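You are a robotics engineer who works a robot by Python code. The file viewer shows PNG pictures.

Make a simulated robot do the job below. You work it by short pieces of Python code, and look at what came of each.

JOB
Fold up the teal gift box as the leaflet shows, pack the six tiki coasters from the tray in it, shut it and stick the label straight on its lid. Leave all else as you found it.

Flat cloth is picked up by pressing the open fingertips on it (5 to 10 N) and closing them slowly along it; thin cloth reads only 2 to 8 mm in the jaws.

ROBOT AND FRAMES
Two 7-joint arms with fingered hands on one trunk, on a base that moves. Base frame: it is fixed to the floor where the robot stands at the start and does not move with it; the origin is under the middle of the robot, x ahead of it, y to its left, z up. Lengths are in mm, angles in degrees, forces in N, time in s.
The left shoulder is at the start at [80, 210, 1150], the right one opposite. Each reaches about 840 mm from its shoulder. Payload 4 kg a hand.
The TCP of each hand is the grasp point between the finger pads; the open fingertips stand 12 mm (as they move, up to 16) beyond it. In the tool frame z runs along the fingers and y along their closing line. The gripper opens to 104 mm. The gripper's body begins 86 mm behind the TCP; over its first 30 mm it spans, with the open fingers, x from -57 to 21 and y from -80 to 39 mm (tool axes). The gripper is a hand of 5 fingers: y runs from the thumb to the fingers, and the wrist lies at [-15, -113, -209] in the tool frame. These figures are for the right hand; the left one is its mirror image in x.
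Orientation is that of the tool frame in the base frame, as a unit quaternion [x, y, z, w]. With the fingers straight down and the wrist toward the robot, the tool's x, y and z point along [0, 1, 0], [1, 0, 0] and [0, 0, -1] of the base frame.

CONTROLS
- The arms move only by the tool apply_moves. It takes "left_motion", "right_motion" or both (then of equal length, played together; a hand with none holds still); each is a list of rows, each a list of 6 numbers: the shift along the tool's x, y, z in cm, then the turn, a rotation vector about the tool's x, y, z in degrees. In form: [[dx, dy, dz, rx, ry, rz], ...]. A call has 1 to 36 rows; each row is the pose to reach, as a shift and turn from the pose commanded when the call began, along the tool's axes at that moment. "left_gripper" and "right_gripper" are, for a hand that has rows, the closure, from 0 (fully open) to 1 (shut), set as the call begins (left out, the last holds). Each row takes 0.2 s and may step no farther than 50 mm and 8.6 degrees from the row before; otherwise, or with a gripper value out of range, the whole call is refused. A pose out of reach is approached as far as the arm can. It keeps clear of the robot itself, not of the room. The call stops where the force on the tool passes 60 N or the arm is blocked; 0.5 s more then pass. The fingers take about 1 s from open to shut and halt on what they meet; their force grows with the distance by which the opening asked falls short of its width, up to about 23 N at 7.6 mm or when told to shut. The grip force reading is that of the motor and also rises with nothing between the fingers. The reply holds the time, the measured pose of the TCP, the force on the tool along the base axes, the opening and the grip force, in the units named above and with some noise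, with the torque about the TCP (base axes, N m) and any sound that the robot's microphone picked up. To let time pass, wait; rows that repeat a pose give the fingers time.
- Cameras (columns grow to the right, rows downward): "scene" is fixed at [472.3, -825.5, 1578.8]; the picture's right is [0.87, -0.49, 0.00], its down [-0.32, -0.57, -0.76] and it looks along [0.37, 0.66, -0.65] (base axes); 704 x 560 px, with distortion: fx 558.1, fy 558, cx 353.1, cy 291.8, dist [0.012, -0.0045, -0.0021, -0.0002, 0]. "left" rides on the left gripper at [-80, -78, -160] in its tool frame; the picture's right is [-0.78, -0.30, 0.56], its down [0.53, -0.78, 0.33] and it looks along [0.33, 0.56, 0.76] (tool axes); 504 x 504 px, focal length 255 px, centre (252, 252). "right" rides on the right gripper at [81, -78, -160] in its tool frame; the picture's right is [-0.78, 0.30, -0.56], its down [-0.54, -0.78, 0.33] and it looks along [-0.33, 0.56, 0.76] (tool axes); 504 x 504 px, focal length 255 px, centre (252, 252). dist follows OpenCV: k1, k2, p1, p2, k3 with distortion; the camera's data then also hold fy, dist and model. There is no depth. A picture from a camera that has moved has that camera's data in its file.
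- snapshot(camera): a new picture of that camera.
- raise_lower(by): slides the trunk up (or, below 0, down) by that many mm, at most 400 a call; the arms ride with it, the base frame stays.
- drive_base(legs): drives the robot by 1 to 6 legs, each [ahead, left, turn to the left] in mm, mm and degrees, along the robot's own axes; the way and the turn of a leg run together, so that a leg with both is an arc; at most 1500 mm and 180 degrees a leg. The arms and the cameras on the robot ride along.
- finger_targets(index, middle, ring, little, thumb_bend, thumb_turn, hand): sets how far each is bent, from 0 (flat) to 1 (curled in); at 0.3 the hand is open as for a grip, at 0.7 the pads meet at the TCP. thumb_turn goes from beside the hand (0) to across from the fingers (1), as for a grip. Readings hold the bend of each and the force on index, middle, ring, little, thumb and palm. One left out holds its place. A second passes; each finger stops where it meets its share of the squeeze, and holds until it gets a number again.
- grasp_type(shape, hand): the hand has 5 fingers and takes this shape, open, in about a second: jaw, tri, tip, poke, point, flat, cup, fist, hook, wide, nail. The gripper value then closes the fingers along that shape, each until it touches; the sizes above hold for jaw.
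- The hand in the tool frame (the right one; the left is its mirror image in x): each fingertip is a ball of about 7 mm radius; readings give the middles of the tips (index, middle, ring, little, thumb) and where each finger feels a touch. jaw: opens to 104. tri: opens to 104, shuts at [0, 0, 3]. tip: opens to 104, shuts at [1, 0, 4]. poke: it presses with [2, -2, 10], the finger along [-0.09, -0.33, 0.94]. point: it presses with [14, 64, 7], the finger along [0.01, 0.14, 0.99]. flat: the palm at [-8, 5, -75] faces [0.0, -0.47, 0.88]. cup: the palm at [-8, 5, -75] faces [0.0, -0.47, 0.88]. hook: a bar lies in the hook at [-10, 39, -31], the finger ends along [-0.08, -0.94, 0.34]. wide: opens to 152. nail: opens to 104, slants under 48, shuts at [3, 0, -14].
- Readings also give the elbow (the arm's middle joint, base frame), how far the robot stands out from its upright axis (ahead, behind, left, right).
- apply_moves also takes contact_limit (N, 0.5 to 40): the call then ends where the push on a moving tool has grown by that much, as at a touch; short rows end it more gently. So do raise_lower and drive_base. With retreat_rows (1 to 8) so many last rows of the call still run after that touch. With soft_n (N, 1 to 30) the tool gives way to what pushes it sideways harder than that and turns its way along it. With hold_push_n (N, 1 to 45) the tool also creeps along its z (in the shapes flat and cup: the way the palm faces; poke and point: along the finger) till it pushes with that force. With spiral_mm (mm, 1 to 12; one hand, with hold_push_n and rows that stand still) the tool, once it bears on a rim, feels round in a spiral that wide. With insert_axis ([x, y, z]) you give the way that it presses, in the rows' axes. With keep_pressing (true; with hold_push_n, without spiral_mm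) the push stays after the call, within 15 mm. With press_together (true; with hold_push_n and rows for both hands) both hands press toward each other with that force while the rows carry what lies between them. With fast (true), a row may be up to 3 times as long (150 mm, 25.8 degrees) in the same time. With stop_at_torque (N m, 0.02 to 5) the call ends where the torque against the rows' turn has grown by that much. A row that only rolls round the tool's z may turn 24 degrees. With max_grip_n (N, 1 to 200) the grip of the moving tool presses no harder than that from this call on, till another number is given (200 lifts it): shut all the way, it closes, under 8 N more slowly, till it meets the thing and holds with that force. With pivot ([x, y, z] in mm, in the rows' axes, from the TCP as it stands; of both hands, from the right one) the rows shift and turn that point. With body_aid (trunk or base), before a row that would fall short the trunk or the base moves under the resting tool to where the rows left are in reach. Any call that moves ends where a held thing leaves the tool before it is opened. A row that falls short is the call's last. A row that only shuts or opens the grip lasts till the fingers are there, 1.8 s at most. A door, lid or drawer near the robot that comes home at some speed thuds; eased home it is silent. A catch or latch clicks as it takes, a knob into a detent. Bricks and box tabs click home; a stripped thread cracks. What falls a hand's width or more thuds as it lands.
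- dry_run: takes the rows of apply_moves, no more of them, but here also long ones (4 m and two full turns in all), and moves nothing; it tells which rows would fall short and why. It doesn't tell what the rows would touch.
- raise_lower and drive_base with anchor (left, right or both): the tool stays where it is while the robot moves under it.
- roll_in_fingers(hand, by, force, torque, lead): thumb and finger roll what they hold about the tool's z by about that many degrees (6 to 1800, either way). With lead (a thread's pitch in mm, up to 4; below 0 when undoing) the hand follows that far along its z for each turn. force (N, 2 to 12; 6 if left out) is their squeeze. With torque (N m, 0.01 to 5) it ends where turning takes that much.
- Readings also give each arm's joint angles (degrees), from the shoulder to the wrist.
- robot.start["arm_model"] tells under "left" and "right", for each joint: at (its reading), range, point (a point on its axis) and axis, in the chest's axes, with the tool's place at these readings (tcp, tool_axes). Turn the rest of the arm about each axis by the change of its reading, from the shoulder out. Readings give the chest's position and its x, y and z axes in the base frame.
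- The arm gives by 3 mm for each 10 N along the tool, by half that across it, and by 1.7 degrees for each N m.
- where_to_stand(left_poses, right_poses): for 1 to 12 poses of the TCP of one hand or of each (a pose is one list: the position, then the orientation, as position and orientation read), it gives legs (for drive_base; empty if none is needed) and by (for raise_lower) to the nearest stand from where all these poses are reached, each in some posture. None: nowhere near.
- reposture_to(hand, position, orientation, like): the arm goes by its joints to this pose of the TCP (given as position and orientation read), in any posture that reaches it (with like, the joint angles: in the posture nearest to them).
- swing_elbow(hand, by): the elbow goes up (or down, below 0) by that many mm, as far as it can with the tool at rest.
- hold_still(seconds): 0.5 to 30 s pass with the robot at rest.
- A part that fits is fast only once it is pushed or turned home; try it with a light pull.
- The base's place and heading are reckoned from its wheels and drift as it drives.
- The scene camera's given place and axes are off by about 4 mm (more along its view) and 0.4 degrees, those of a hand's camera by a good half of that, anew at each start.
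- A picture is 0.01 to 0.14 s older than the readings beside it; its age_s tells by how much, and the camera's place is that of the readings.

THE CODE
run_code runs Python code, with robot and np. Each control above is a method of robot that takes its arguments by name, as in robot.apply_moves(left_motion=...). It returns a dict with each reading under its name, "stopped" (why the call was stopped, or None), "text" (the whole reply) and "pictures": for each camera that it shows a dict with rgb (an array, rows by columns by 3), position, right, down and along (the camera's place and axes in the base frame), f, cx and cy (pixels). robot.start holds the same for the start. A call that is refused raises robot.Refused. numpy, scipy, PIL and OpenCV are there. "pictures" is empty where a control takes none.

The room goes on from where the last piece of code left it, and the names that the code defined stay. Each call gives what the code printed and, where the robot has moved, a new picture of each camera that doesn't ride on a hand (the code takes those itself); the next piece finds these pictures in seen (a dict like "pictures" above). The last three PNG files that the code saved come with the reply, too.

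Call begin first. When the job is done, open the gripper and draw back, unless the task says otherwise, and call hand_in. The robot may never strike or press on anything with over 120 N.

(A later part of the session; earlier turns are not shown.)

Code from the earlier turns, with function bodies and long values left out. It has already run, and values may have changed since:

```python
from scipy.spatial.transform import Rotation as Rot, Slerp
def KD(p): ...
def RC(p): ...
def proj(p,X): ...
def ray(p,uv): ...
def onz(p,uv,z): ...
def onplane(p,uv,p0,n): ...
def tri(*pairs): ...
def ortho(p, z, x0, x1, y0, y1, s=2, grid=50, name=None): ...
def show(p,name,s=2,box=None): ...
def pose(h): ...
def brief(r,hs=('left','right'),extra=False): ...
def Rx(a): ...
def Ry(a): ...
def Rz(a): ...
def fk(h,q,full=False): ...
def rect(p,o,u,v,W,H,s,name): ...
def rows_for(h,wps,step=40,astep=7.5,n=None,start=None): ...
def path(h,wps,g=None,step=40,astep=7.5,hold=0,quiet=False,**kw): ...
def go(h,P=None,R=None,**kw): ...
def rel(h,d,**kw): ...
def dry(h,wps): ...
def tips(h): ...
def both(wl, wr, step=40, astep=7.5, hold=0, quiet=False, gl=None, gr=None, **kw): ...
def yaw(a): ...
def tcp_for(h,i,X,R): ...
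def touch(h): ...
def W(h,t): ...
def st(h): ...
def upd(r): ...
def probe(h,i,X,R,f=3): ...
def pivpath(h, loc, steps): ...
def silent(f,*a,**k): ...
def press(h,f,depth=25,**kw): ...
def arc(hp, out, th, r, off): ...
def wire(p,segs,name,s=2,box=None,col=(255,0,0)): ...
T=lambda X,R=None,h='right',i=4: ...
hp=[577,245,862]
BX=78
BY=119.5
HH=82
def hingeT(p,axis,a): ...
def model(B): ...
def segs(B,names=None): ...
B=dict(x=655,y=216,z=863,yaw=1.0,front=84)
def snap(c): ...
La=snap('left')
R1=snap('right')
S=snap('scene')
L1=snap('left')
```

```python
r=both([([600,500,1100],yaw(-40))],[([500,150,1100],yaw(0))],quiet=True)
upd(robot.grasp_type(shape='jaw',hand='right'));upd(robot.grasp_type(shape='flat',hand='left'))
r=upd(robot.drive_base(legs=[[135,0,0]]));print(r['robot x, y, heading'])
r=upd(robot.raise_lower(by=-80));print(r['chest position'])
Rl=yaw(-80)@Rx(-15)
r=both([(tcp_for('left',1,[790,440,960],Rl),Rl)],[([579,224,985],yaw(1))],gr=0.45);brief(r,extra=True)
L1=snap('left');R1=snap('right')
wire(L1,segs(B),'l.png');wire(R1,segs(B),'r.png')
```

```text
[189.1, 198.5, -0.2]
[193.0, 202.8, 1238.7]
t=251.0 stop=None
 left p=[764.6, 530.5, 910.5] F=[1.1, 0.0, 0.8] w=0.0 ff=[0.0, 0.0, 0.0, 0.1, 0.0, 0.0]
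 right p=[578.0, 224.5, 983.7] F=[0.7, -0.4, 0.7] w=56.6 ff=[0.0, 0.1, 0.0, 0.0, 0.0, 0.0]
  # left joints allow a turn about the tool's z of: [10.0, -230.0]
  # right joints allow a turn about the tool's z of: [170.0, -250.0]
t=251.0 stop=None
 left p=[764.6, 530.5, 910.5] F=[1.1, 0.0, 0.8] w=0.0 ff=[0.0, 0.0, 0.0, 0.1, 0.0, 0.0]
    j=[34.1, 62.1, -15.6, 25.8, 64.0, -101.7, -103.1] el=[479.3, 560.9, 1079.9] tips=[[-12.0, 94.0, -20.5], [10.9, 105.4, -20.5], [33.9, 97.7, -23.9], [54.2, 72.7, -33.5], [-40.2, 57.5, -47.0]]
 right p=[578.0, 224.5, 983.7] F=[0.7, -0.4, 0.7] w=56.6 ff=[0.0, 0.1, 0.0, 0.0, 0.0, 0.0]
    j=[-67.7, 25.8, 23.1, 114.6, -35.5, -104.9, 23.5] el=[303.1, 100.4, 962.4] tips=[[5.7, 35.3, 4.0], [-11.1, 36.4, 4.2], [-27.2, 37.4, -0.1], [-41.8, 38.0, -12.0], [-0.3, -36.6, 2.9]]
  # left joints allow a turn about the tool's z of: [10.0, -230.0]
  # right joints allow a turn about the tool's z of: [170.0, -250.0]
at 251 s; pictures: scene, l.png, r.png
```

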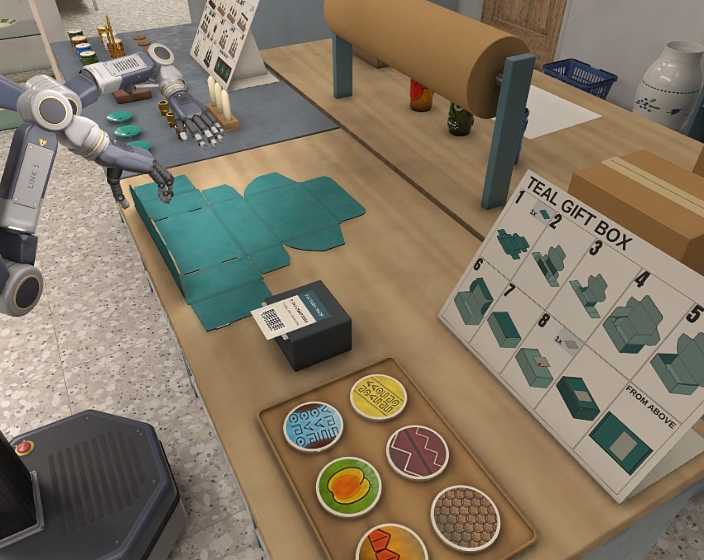

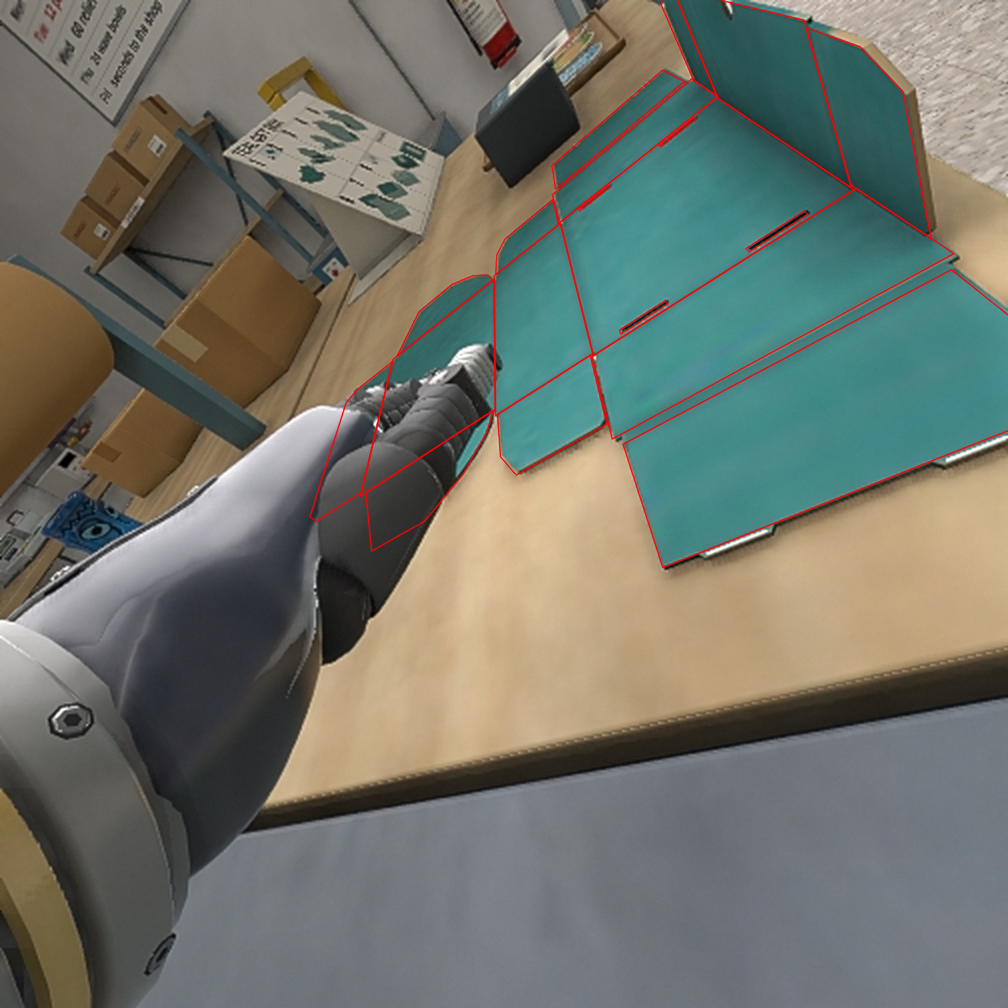

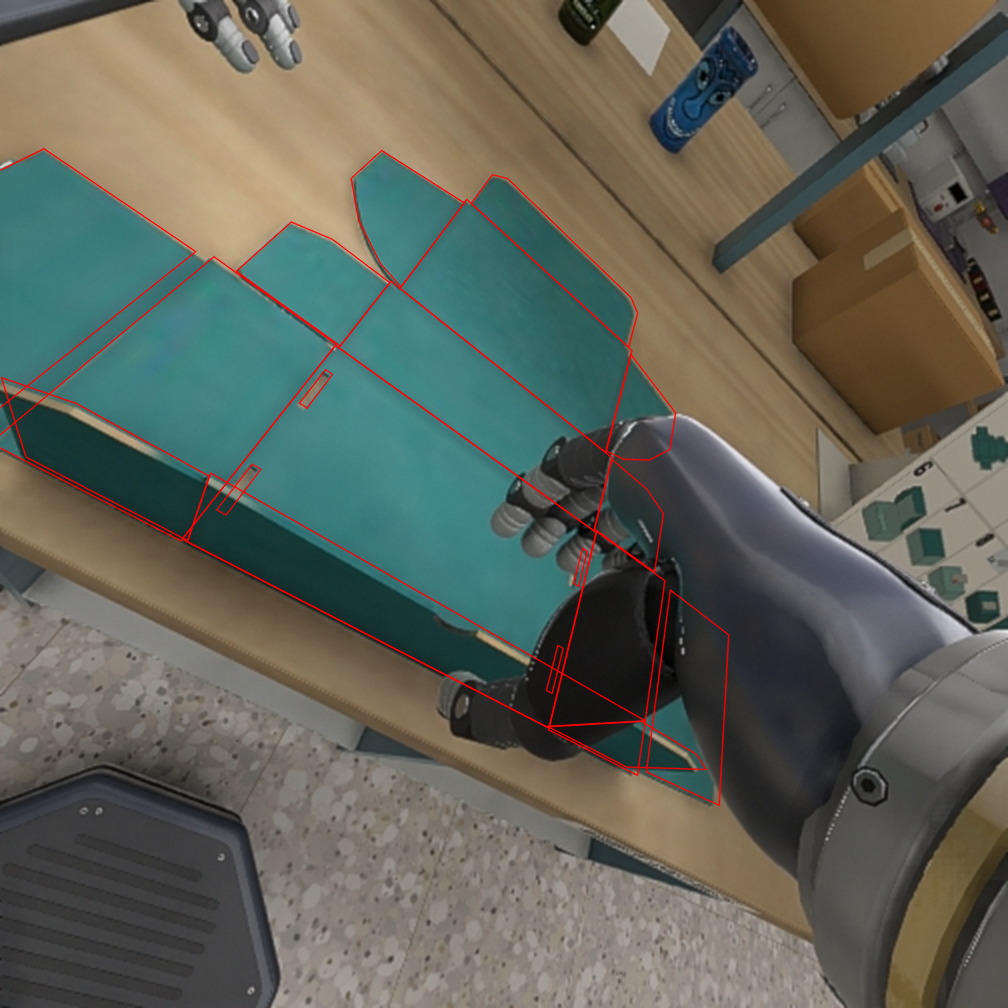

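```python
r=both([([640,470,1020],yaw(-55)@Rx(-15))],[([590,180,1040],yaw(15))],quiet=True)
r=upd(robot.drive_base(legs=[[0,90,0],[0,0,-20]]));print(r['robot x, y, heading'],r['chest position'])
Rl=yaw(-88)@Rx(-15)
r=both([(tcp_for('left',1,[810,440,950],Rl),Rl)],[([579,224,985],yaw(1))],gr=0.45);brief(r,extra=True)
L1=snap('left');R1=snap('right')
wire(L1,segs(B),'l.png');wire(R1,segs(B),'r.png')
```

```text
[187.9, 291.8, -19.3] [193.4, 293.8, 1237.6]
t=257.7 stop=None
 left p=[794.4, 537.7, 905.0] F=[0.5, 0.9, 0.6] w=0.0 ff=[0.0, 0.0, 0.1, 0.1, 0.1, 0.0]
 right p=[578.8, 221.9, 985.3] F=[-1.0, -0.7, 0.1] w=56.6 ff=[0.1, 0.0, 0.0, 0.0, 0.1, 0.1]
  # left joints allow a turn about the tool's z of: [50.0, -180.0]
  # right joints allow a turn about the tool's z of: [180.0, -220.0]
t=257.7 stop=None
 left p=[794.4, 537.7, 905.0] F=[0.5, 0.9, 0.6] w=0.0 ff=[0.0, 0.0, 0.1, 0.1, 0.1, 0.0]
    j=[55.8, 54.3, -26.8, 41.6, 72.6, -104.8, -98.7] el=[518.1, 608.5, 1045.4] tips=[[-12.0, 94.0, -20.5], [10.1, 105.8, -20.2], [33.9, 97.7, -23.9], [54.2, 72.7, -33.5], [-40.2, 57.5, -47.0]]
 right p=[578.8, 221.9, 985.3] F=[-1.0, -0.7, 0.1] w=56.6 ff=[0.1, 0.0, 0.0, 0.0, 0.1, 0.1]
    j=[-64.8, 28.2, 22.3, 111.7, -23.3, -100.8, 9.2] el=[279.5, 164.4, 961.8] tips=[[5.7, 35.3, 4.0], [-11.1, 36.4, 4.2], [-27.2, 37.4, -0.1], [-41.8, 38.0, -12.0], [-0.3, -36.6, 2.9]]
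  # left joints allow a turn about the tool's z of: [50.0, -180.0]
  # right joints allow a turn about the tool's z of: [180.0, -220.0]
at 258 s; pictures: scene, l.png, r.png
```

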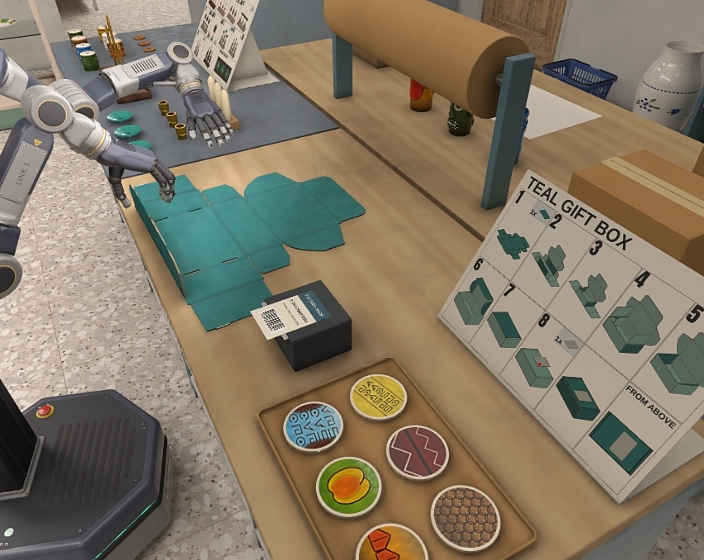

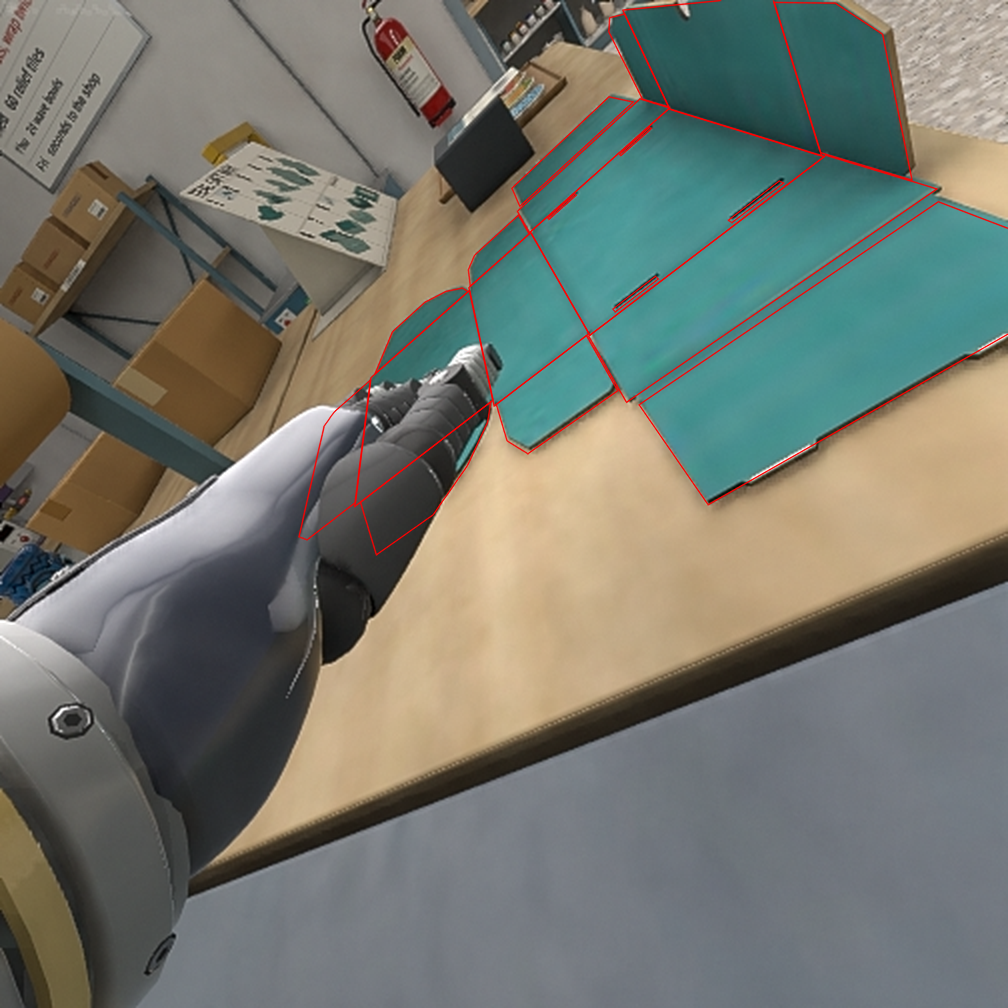

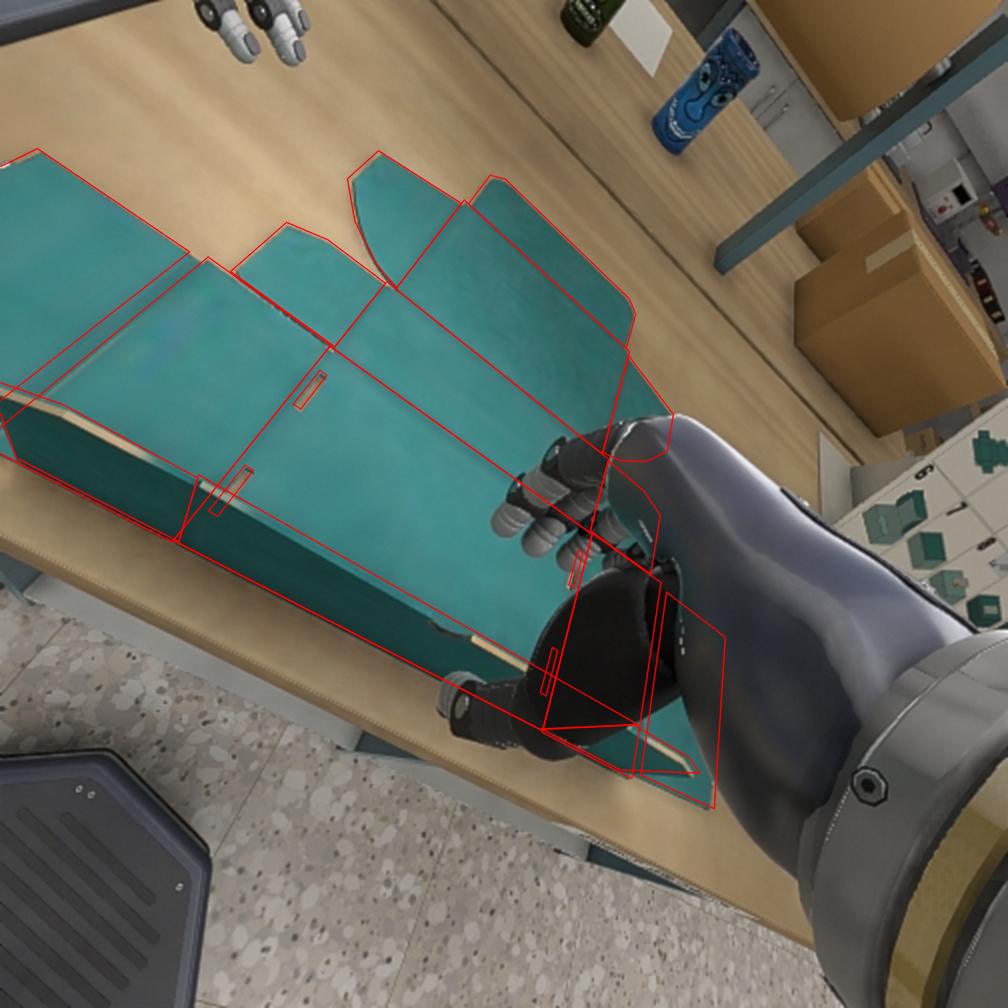

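```python
r=go('right',[577,224,915],yaw(1),step=20,quiet=True)
r=rel('right',[0,0,0.01],g=1.0,hold=4,max_grip_n=15,quiet=True);st('right');print(r['right_gripper_width'])
P,R=pose('right')
r=go('right',P+[8,0,90],Ry(8)@R,step=10,hold=2,quiet=True);st('right')
L1=snap('left');R1=snap('right');show(L1,'l.png');show(R1,'r.png')
```

```text
right P [580.7, 225.6, 915.3] F [0.1, 0.6, 0.2] ff [5.4, 4.9, 2.2, 0.0, 12.3, 0.0] touch [(0, [4.8, -1.2, 2.8], [579.4, 230.4, 912.5]), (1, [-11.8, -1.7, 4.9], [579.3, 213.8, 910.4]), (2, [-27.6, -3.1, 0.1], [578.2, 197.9, 915.1]), (4, [0.5, -4.1, 3.3], [576.6, 226.0, 912.0])]
0.0
right P [584.6, 225.2, 1004.7] F [0.5, 0.8, 0.0] ff [6.8, 4.5, 1.6, 0.0, 12.4, 0.0] touch [(0, [6.4, 0.7, 3.1], [584.8, 231.6, 1001.5]), (1, [-9.4, -2.5, 4.4], [581.7, 215.8, 1000.7]), (2, [-26.8, -3.5, 1.3], [581.4, 198.3, 1003.8]), (4, [0.1, -3.9, 2.1], [580.4, 225.2, 1003.2])]
at 265 s; pictures: scene, l.png, r.png
```

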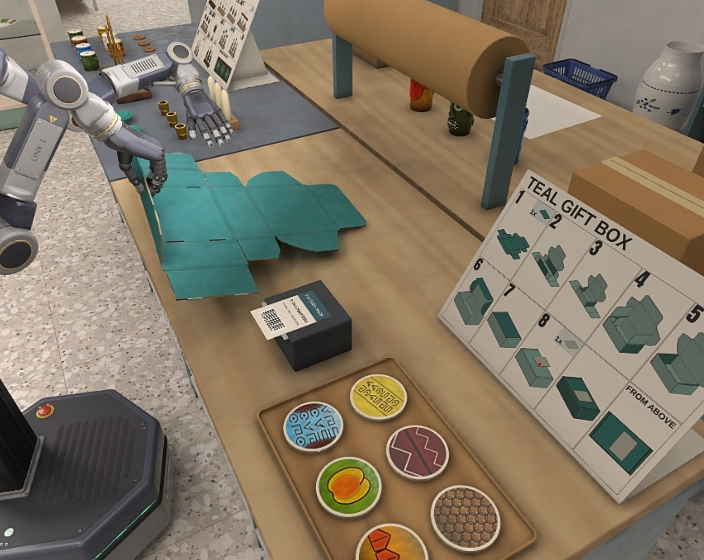

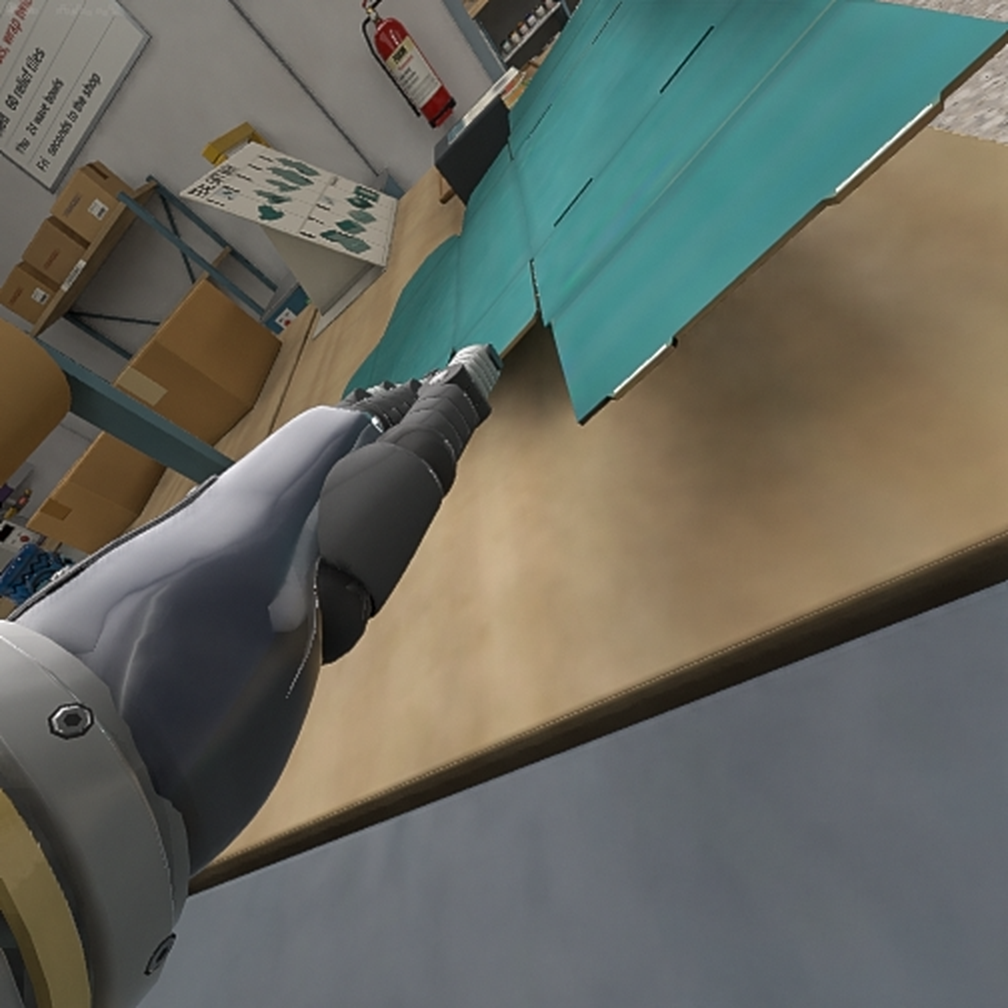

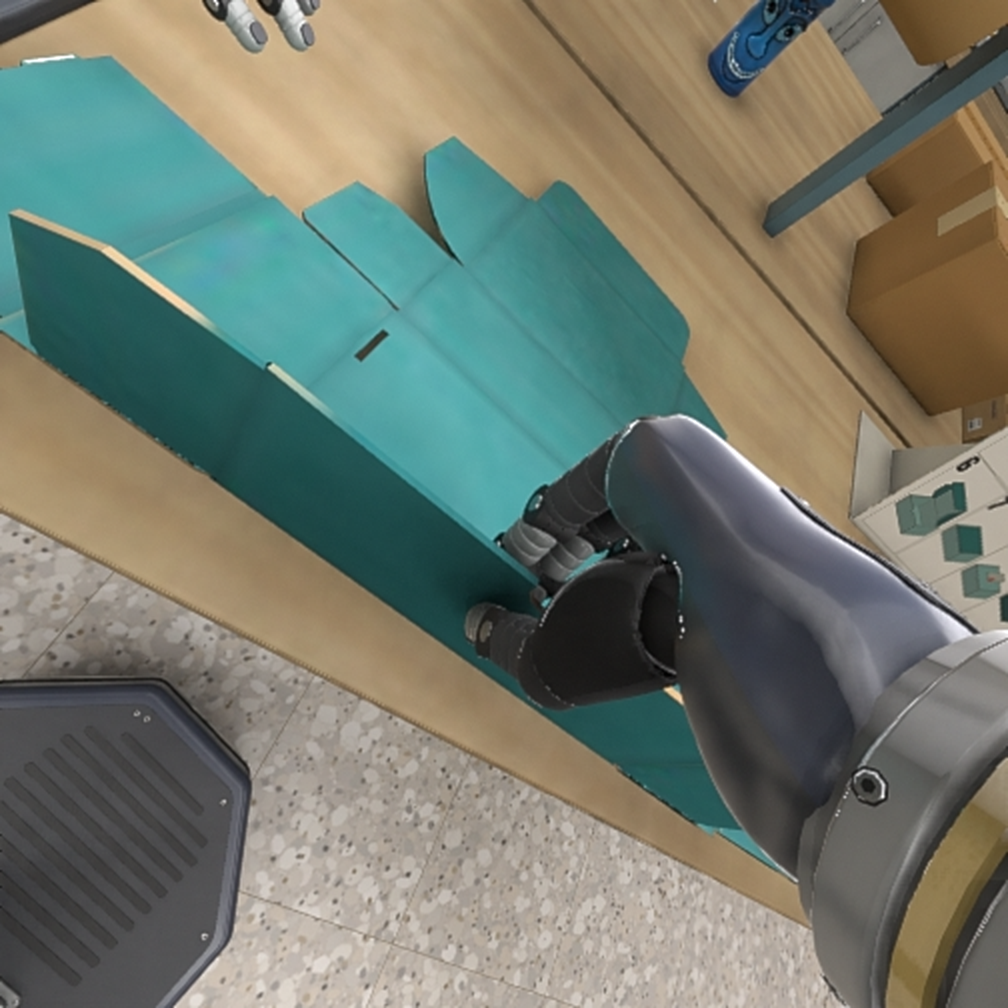

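```python
h2=lambda u,v:(u/2,v/2)
S=snap('scene')
print('inner rear corner',tri((L1,h2(582,422)),(R1,h2(110,57))))
print('ear front corner',tri((L1,h2(539,312)),(R1,h2(304,215))))
print('root',tri((L1,h2(532,260)),(R1,h2(398,309))))
from scipy.optimize import least_squares
def fit(B,keys,obs,prior=None):
    # obs: (pic, panel, vertex, (u,v))
    def f(x):
        b=dict(B,**dict(zip(keys,x)));P=model(b)
        e=np.concatenate([proj(p,P[n][i])[0]-np.array(uv) for p,n,i,uv in obs])
        return np.r_[e,0.02*(x-x0)]
    x0=np.array([B.get(k,0) for k in keys],float)
    s=least_squares(f,x0);b=dict(B,**{k:round(float(v),1) for k,v in zip(keys,s.x)})
    print({k:b[k] for k in keys},'res',np.round(s.fun[:2*len(obs)],1));return b
B2=fit(dict(B,z=925,pitch=12),['x','y','z','yaw','pitch','roll','back','lid'],[(L1,'inL',2,h2(582,422)),(R1,'inL',2,h2(110,57)),(L1,'beL',1,h2(539,312)),(R1,'beL',1,h2(304,215)),(R1,'base',2,h2(398,309)),(L1,'base',2,h2(532,260)),(R1,'dustL',4,h2(456,137)),(R1,'lid',1,h2(459,261)),(S,'inR',3,(176,298)),(S,'inR',2,(257,292)),(S,'dustR',4,(339,250))])
wire(S,segs(B2),'s.png',3.5,(80,100,400,340));wire(R1,segs(B2),'r.png')
P=model(B2);print(P['beL'].round(),P['dustL'].round(),P['inL'].round())
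```

```text
inner rear corner (array([742.3, 489.6, 919.8]), array([0.3, 0.3]))
ear front corner (array([742.3, 384.9, 919.3]), array([0.5, 0.5]))
root (array([733.8, 317. , 918.2]), array([0.1, 0.1]))
{'x': 648.0, 'y': 205.6, 'z': 940.5, 'yaw': -5.3, 'pitch': 14.7, 'roll': -0.5, 'back': 2.9, 'lid': 1.5} res [-0.4  0.  -0.   0.2  0.5  0.9 -2.2 -0.2  0.  -1.  -0.4 -0.8 -1.3 -0.7  3.3  2.4 -0.6 -0.   0.8  0.5  0.6  0.1]
[[736. 315. 919.]
 [742. 387. 919.]
 [804. 381. 906.]
 [814. 355. 903.]
 [812. 308. 903.]] [[815. 300. 903.]
 [823. 320. 901.]
 [847. 348. 897.]
 [881. 369. 891.]
 [935. 364. 881.]
 [953. 287. 877.]] [[596. 422. 958.]
 [738. 409. 920.]
 [743. 490. 920.]
 [606. 502. 956.]]
at 265 s; pictures: s.png, r.png
```

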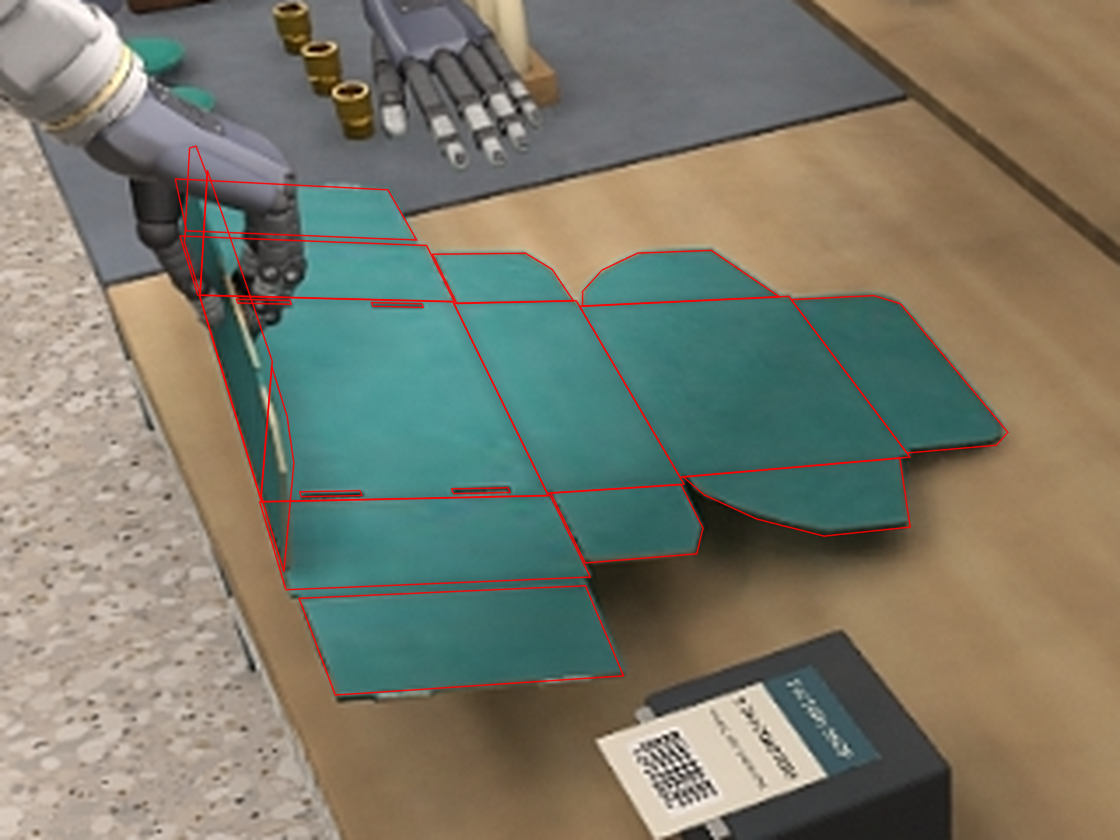

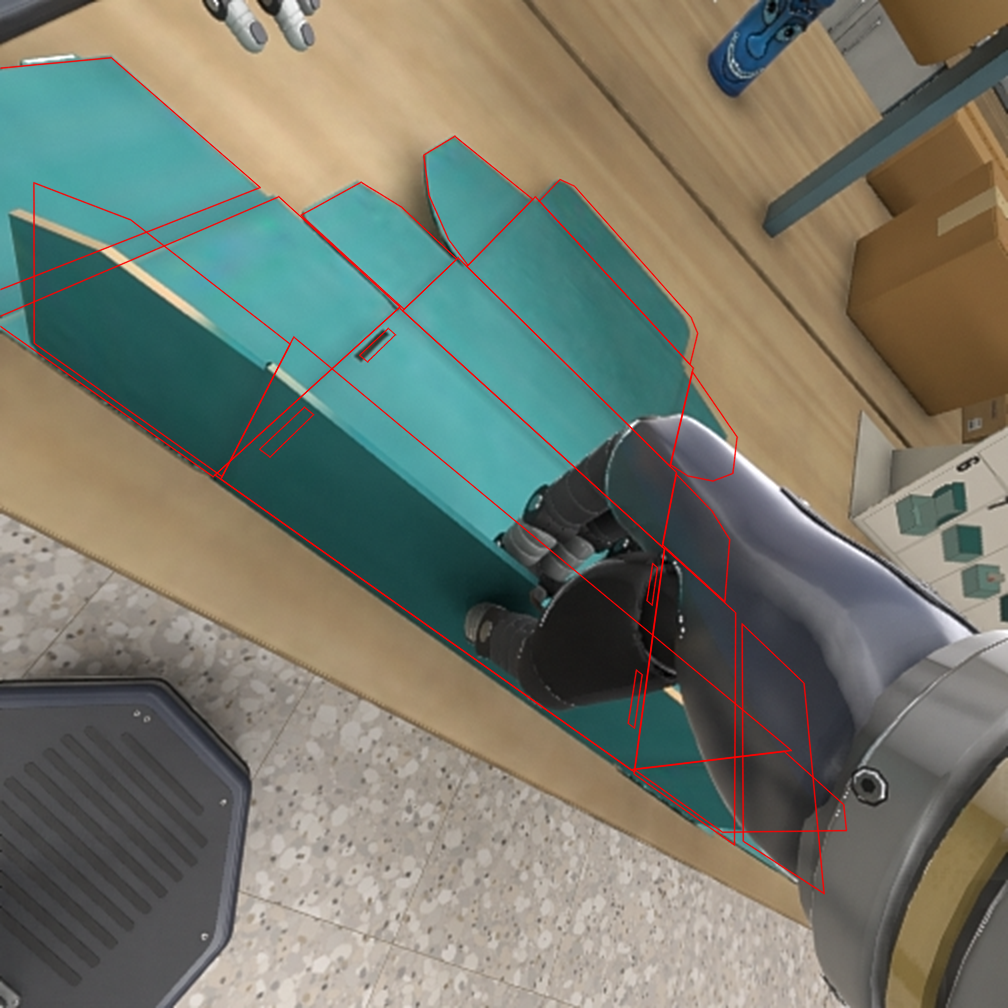

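```python
P,R=pose('right')
r=go('right',P+[-8,0,25],Rz(6.5)@Ry(3)@R,step=6,astep=2,hold=2,quiet=True)
Rl=yaw(-88)@Rx(-19)
TL=lambda X,R=None,i=1:(tcp_for('left',i,X,Rl if R is None else R),Rl if R is None else R)
r=path('left',[TL([800,428,915]),TL([800,425,878])],step=15,quiet=True);st('left');print(tips('left'),r['left_elbow'])
L1=snap('left');R1=snap('right');show(L1,'l.png');show(R1,'r.png')
```

```text
left P [787.5, 520.0, 819.8] F [0.2, -0.5, 0.1] ff [0.0, 0.1, 0.0, 0.0, 0.0, 0.0] touch []
[[778.2 437.4 869.7]
 [800.7 426.9 873.4]
 [824.1 436.6 874.4]
 [843.5 464.1 875.4]
 [748.4 479.5 882.8]] [514.0, 590.7, 1032.5]
at 268 s; pictures: scene, l.png, r.png
```

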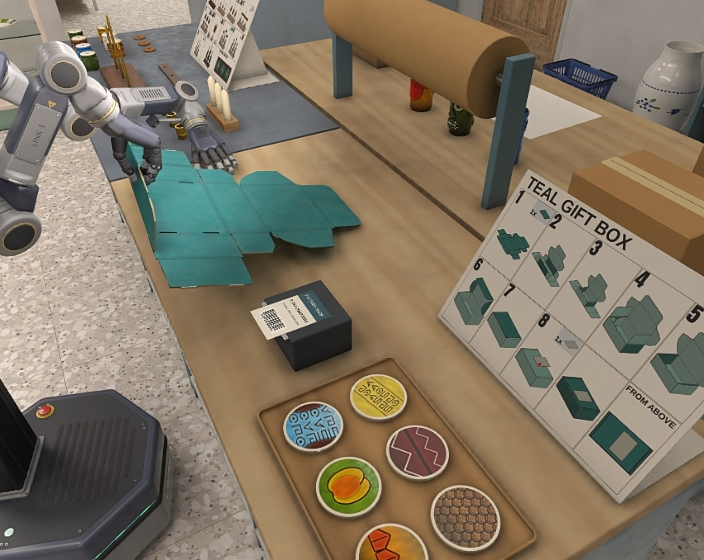

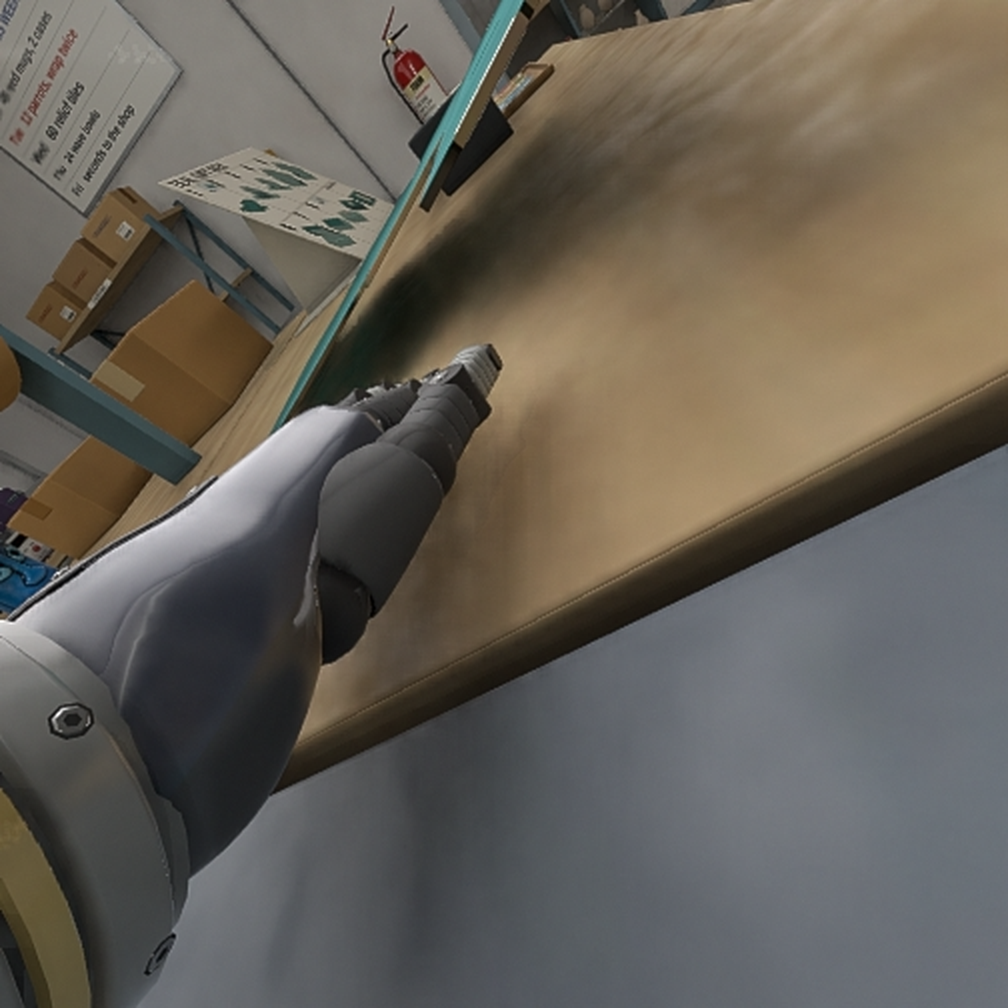

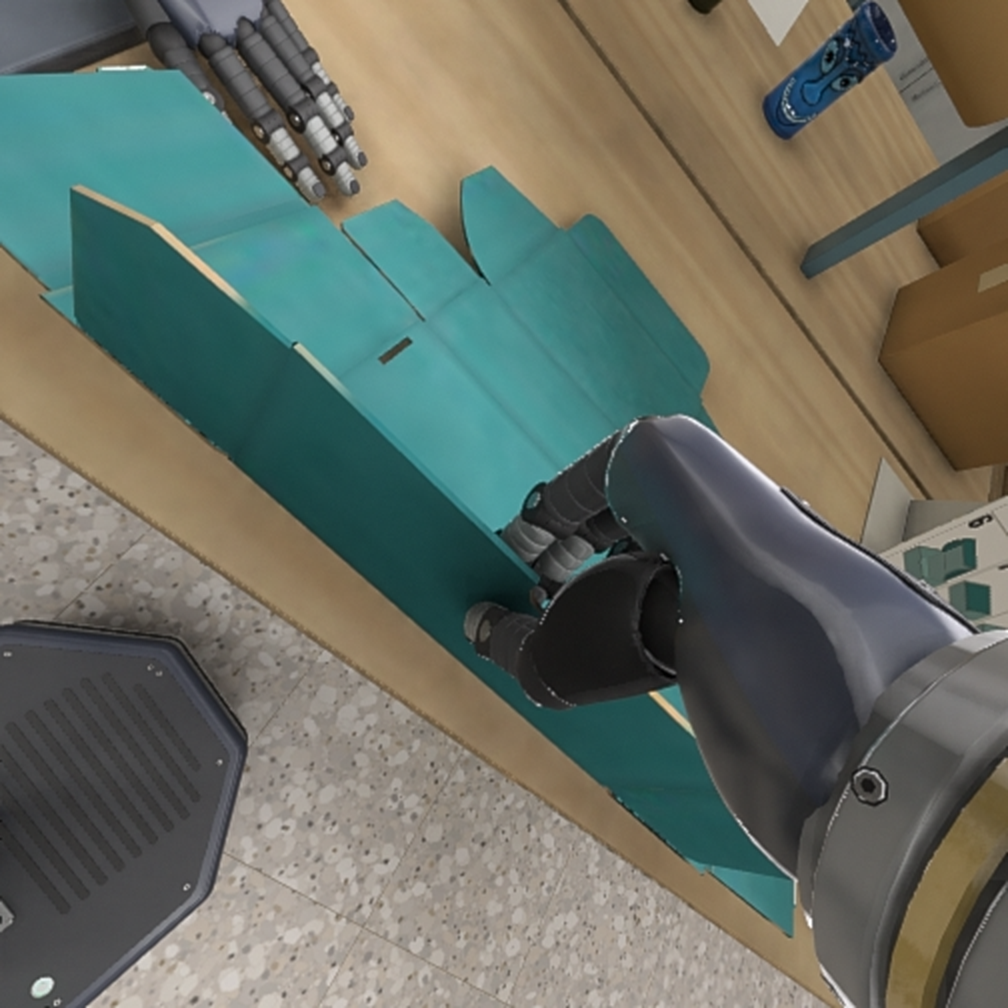

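```python
S=snap('scene')
B2=fit(dict(B2,z=955,yaw=0),['x','y','z','yaw','pitch','roll','back','lid'],[(L1,'inL',2,h2(424,208)),(R1,'inL',2,h2(179,70)),(R1,'beL',1,h2(342,225)),(R1,'base',2,h2(425,319)),(R1,'dustL',4,h2(491,167)),(R1,'lid',1,h2(488,283)),(S,'inR',3,(170,287)),(S,'inR',2,(252,284)),(S,'dustR',4,(335,246))])
P=model(B2);print(P['beL'].round(),P['dustL'].round(),P['inL'].round(),L1['position'])
wire(S,segs(B2),'s.png',3.5,(80,100,400,340))
```

```text
{'x': 637.3, 'y': 204.2, 'z': 960.7, 'yaw': -4.6, 'pitch': 16.8, 'roll': -1.7, 'back': 1.0, 'lid': 2.9} res [ 0.   0.1 -0.2  0.1 -1.3 -0.3 -0.  -0.7 -0.1 -0.9  2.   1.7 -0.6 -0.1  1.3 -0.2 -0.4  0.9]
[[722. 315. 934.]
 [727. 386. 932.]
 [789. 382. 915.]
 [798. 356. 912.]
 [797. 309. 913.]] [[800. 300. 912.]
 [807. 321. 910.]
 [831. 349. 905.]
 [865. 371. 897.]
 [918. 366. 884.]
 [937. 290. 881.]] [[582. 420. 976.]
 [723. 408. 933.]
 [726. 489. 932.]
 [590. 500. 973.]] [701.  641.3 947. ]
at 268 s; pictures: s.png
```

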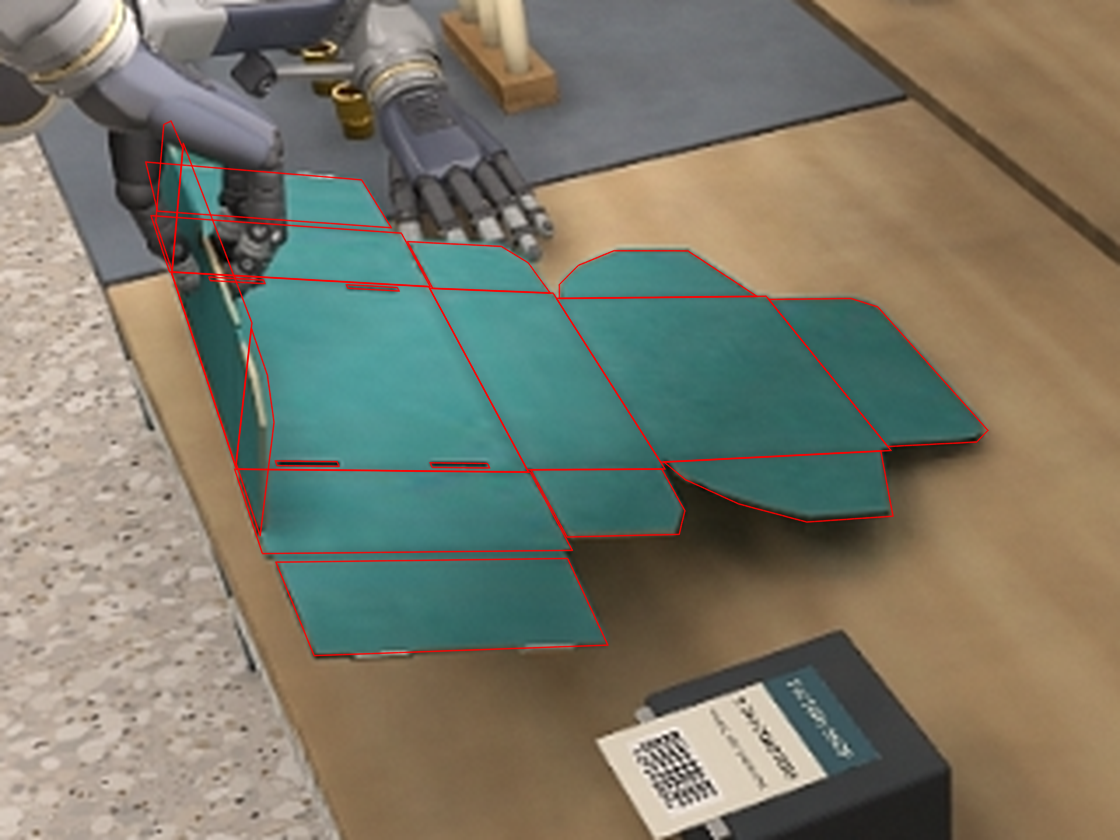

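```python
Rl=yaw(-94)@Rx(-20)
r=path('left',[TL([808,400,875]),TL([808,315,875])],step=12,quiet=True,contact_limit=6);st('left');print(tips('left'))
r=go('right',[556,225,935],yaw(-3),step=10,astep=3,quiet=True);st('right');st('left')
r=go('right',[555,225,914],yaw(-3),step=5,astep=3,quiet=True,contact_limit=5);st('right');st('left')
L1=snap('left');R1=snap('right');show(L1,'l.png');show(R1,'r.png')
```

```text
left P [802.2, 404.6, 822.8] F [0.8, 0.5, -0.6] ff [0.1, 0.0, 0.0, 0.0, 0.0, 0.0] touch []
[[784.7 324.4 874.3]
 [806.  311.7 878. ]
 [830.3 318.9 878.7]
 [852.4 344.2 879.1]
 [759.6 369.6 886.7]]
right P [559.2, 226.0, 934.6] F [-0.6, -0.6, 0.3] ff [5.9, 2.5, 2.5, 0.0, 11.4, 0.0] touch [(0, [7.4, -1.1, 2.1], [558.5, 233.5, 932.5]), (1, [-10.2, -3.0, 4.4], [555.6, 216.0, 930.2]), (2, [-26.8, -4.8, 0.0], [552.9, 199.5, 934.5]), (4, [-0.9, -5.2, 3.9], [554.0, 225.4, 930.7])]
left P [802.0, 404.9, 822.3] F [0.4, -0.4, -0.3] ff [0.0, 0.7, 0.0, 0.0, 0.0, 0.1] touch [(1, [5.8, 68.9, -56.2], [804.9, 359.1, 898.7])]
right P [554.1, 225.3, 915.1] F [-0.3, 0.9, 2.4] ff [5.8, 3.2, 3.3, 0.0, 11.8, 0.0] touch [(0, [6.7, -1.0, 2.8], [553.4, 232.0, 912.3]), (1, [-9.8, -3.6, 4.4], [550.1, 215.7, 910.7]), (2, [-26.9, -6.9, 0.6], [546.1, 198.7, 914.5]), (4, [-1.1, -4.8, 1.9], [549.3, 224.4, 913.2])]
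left P [801.9, 404.9, 822.3] F [-0.5, 0.1, 0.1] ff [0.1, 0.7, 0.1, 0.0, 0.0, 0.0] touch [(1, [5.5, 77.6, -58.2], [804.1, 351.4, 903.3])]
at 277 s; pictures: scene, l.png, r.png
```

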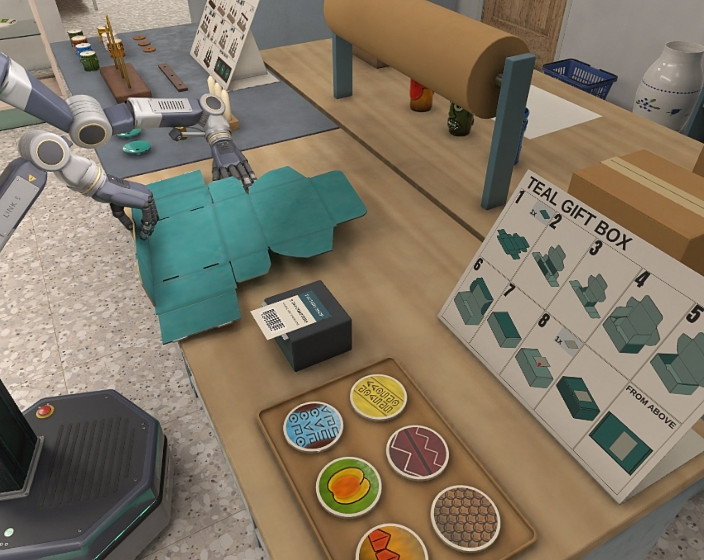

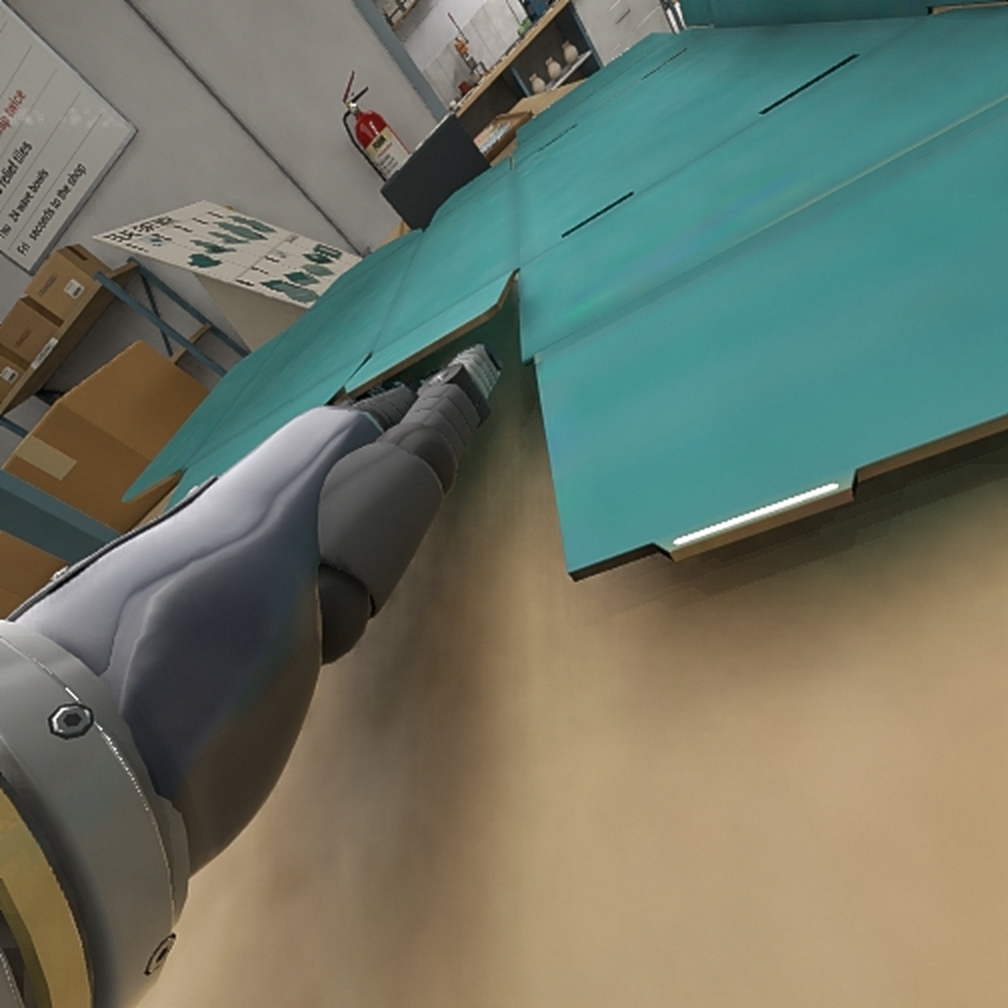

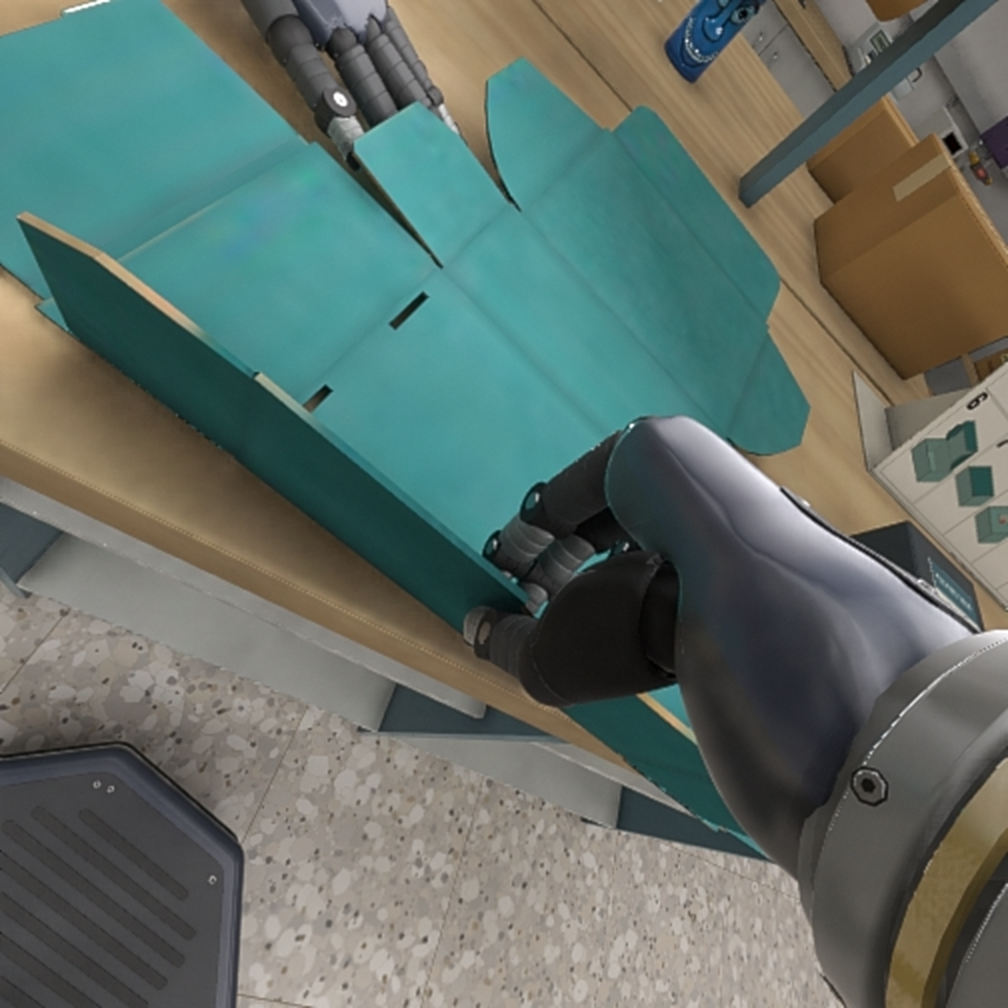

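```python
S=snap('scene')
B2=fit(dict(B2,z=875,pitch=-5,yaw=-10),['x','y','z','yaw','pitch','roll','back','lid','beL','front'],[(L1,'inL',2,h2(570,572)),(R1,'sideL',2,h2(316,143)),(L1,'sideL',2,h2(524,361)),(R1,'beL',1,h2(355,141)),(L1,'beL',1,h2(497,305)),(R1,'base',2,h2(442,267)),(R1,'dustL',4,h2(523,59)),(R1,'lid',1,h2(521,209)),(S,'inR',3,(162,343)),(S,'inR',2,(239,320)),(S,'dustR',4,(332,250)),(R1,'front',2,h2(257,373))])
P=model(B2);print(P['base'].round(),P['back'].round(),P['beL'].round(),P['inL'].round(),L1['position'])
wire(S,segs(B2),'s.png',3.5,(80,120,400,360));wire(R1,segs(B2),'r.png')
```

```text
{'x': 631.9, 'y': 197.0, 'z': 875.3, 'yaw': -10.5, 'pitch': -7.4, 'roll': -0.6, 'back': 0.7, 'lid': -1.0, 'beL': 12.1, 'front': 87.4} res [ 2.2 -0.6  3.  -0.4 -1.   1.3 -0.6 -0.3 -0.8  0.4  0.7 -1.6 -0.3 -1.1  1.8  0.9 -1.4  2.1  0.9 -0.2  0.1  1.7 -0.7 -0.8]
[[534.  94. 866.]
 [578. 329. 864.]
 [730. 300. 884.]
 [686.  65. 887.]] [[686.  68. 887.]
 [729. 298. 884.]
 [809. 283. 896.]
 [766.  53. 898.]] [[731. 298. 884.]
 [742. 367. 899.]
 [805. 356. 908.]
 [812. 329. 904.]
 [807. 283. 895.]] [[598. 417. 864.]
 [743. 391. 883.]
 [755. 471. 881.]
 [616. 496. 863.]] [731.6 537.9 947.1]
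at 277 s; pictures: s.png, r.png
```

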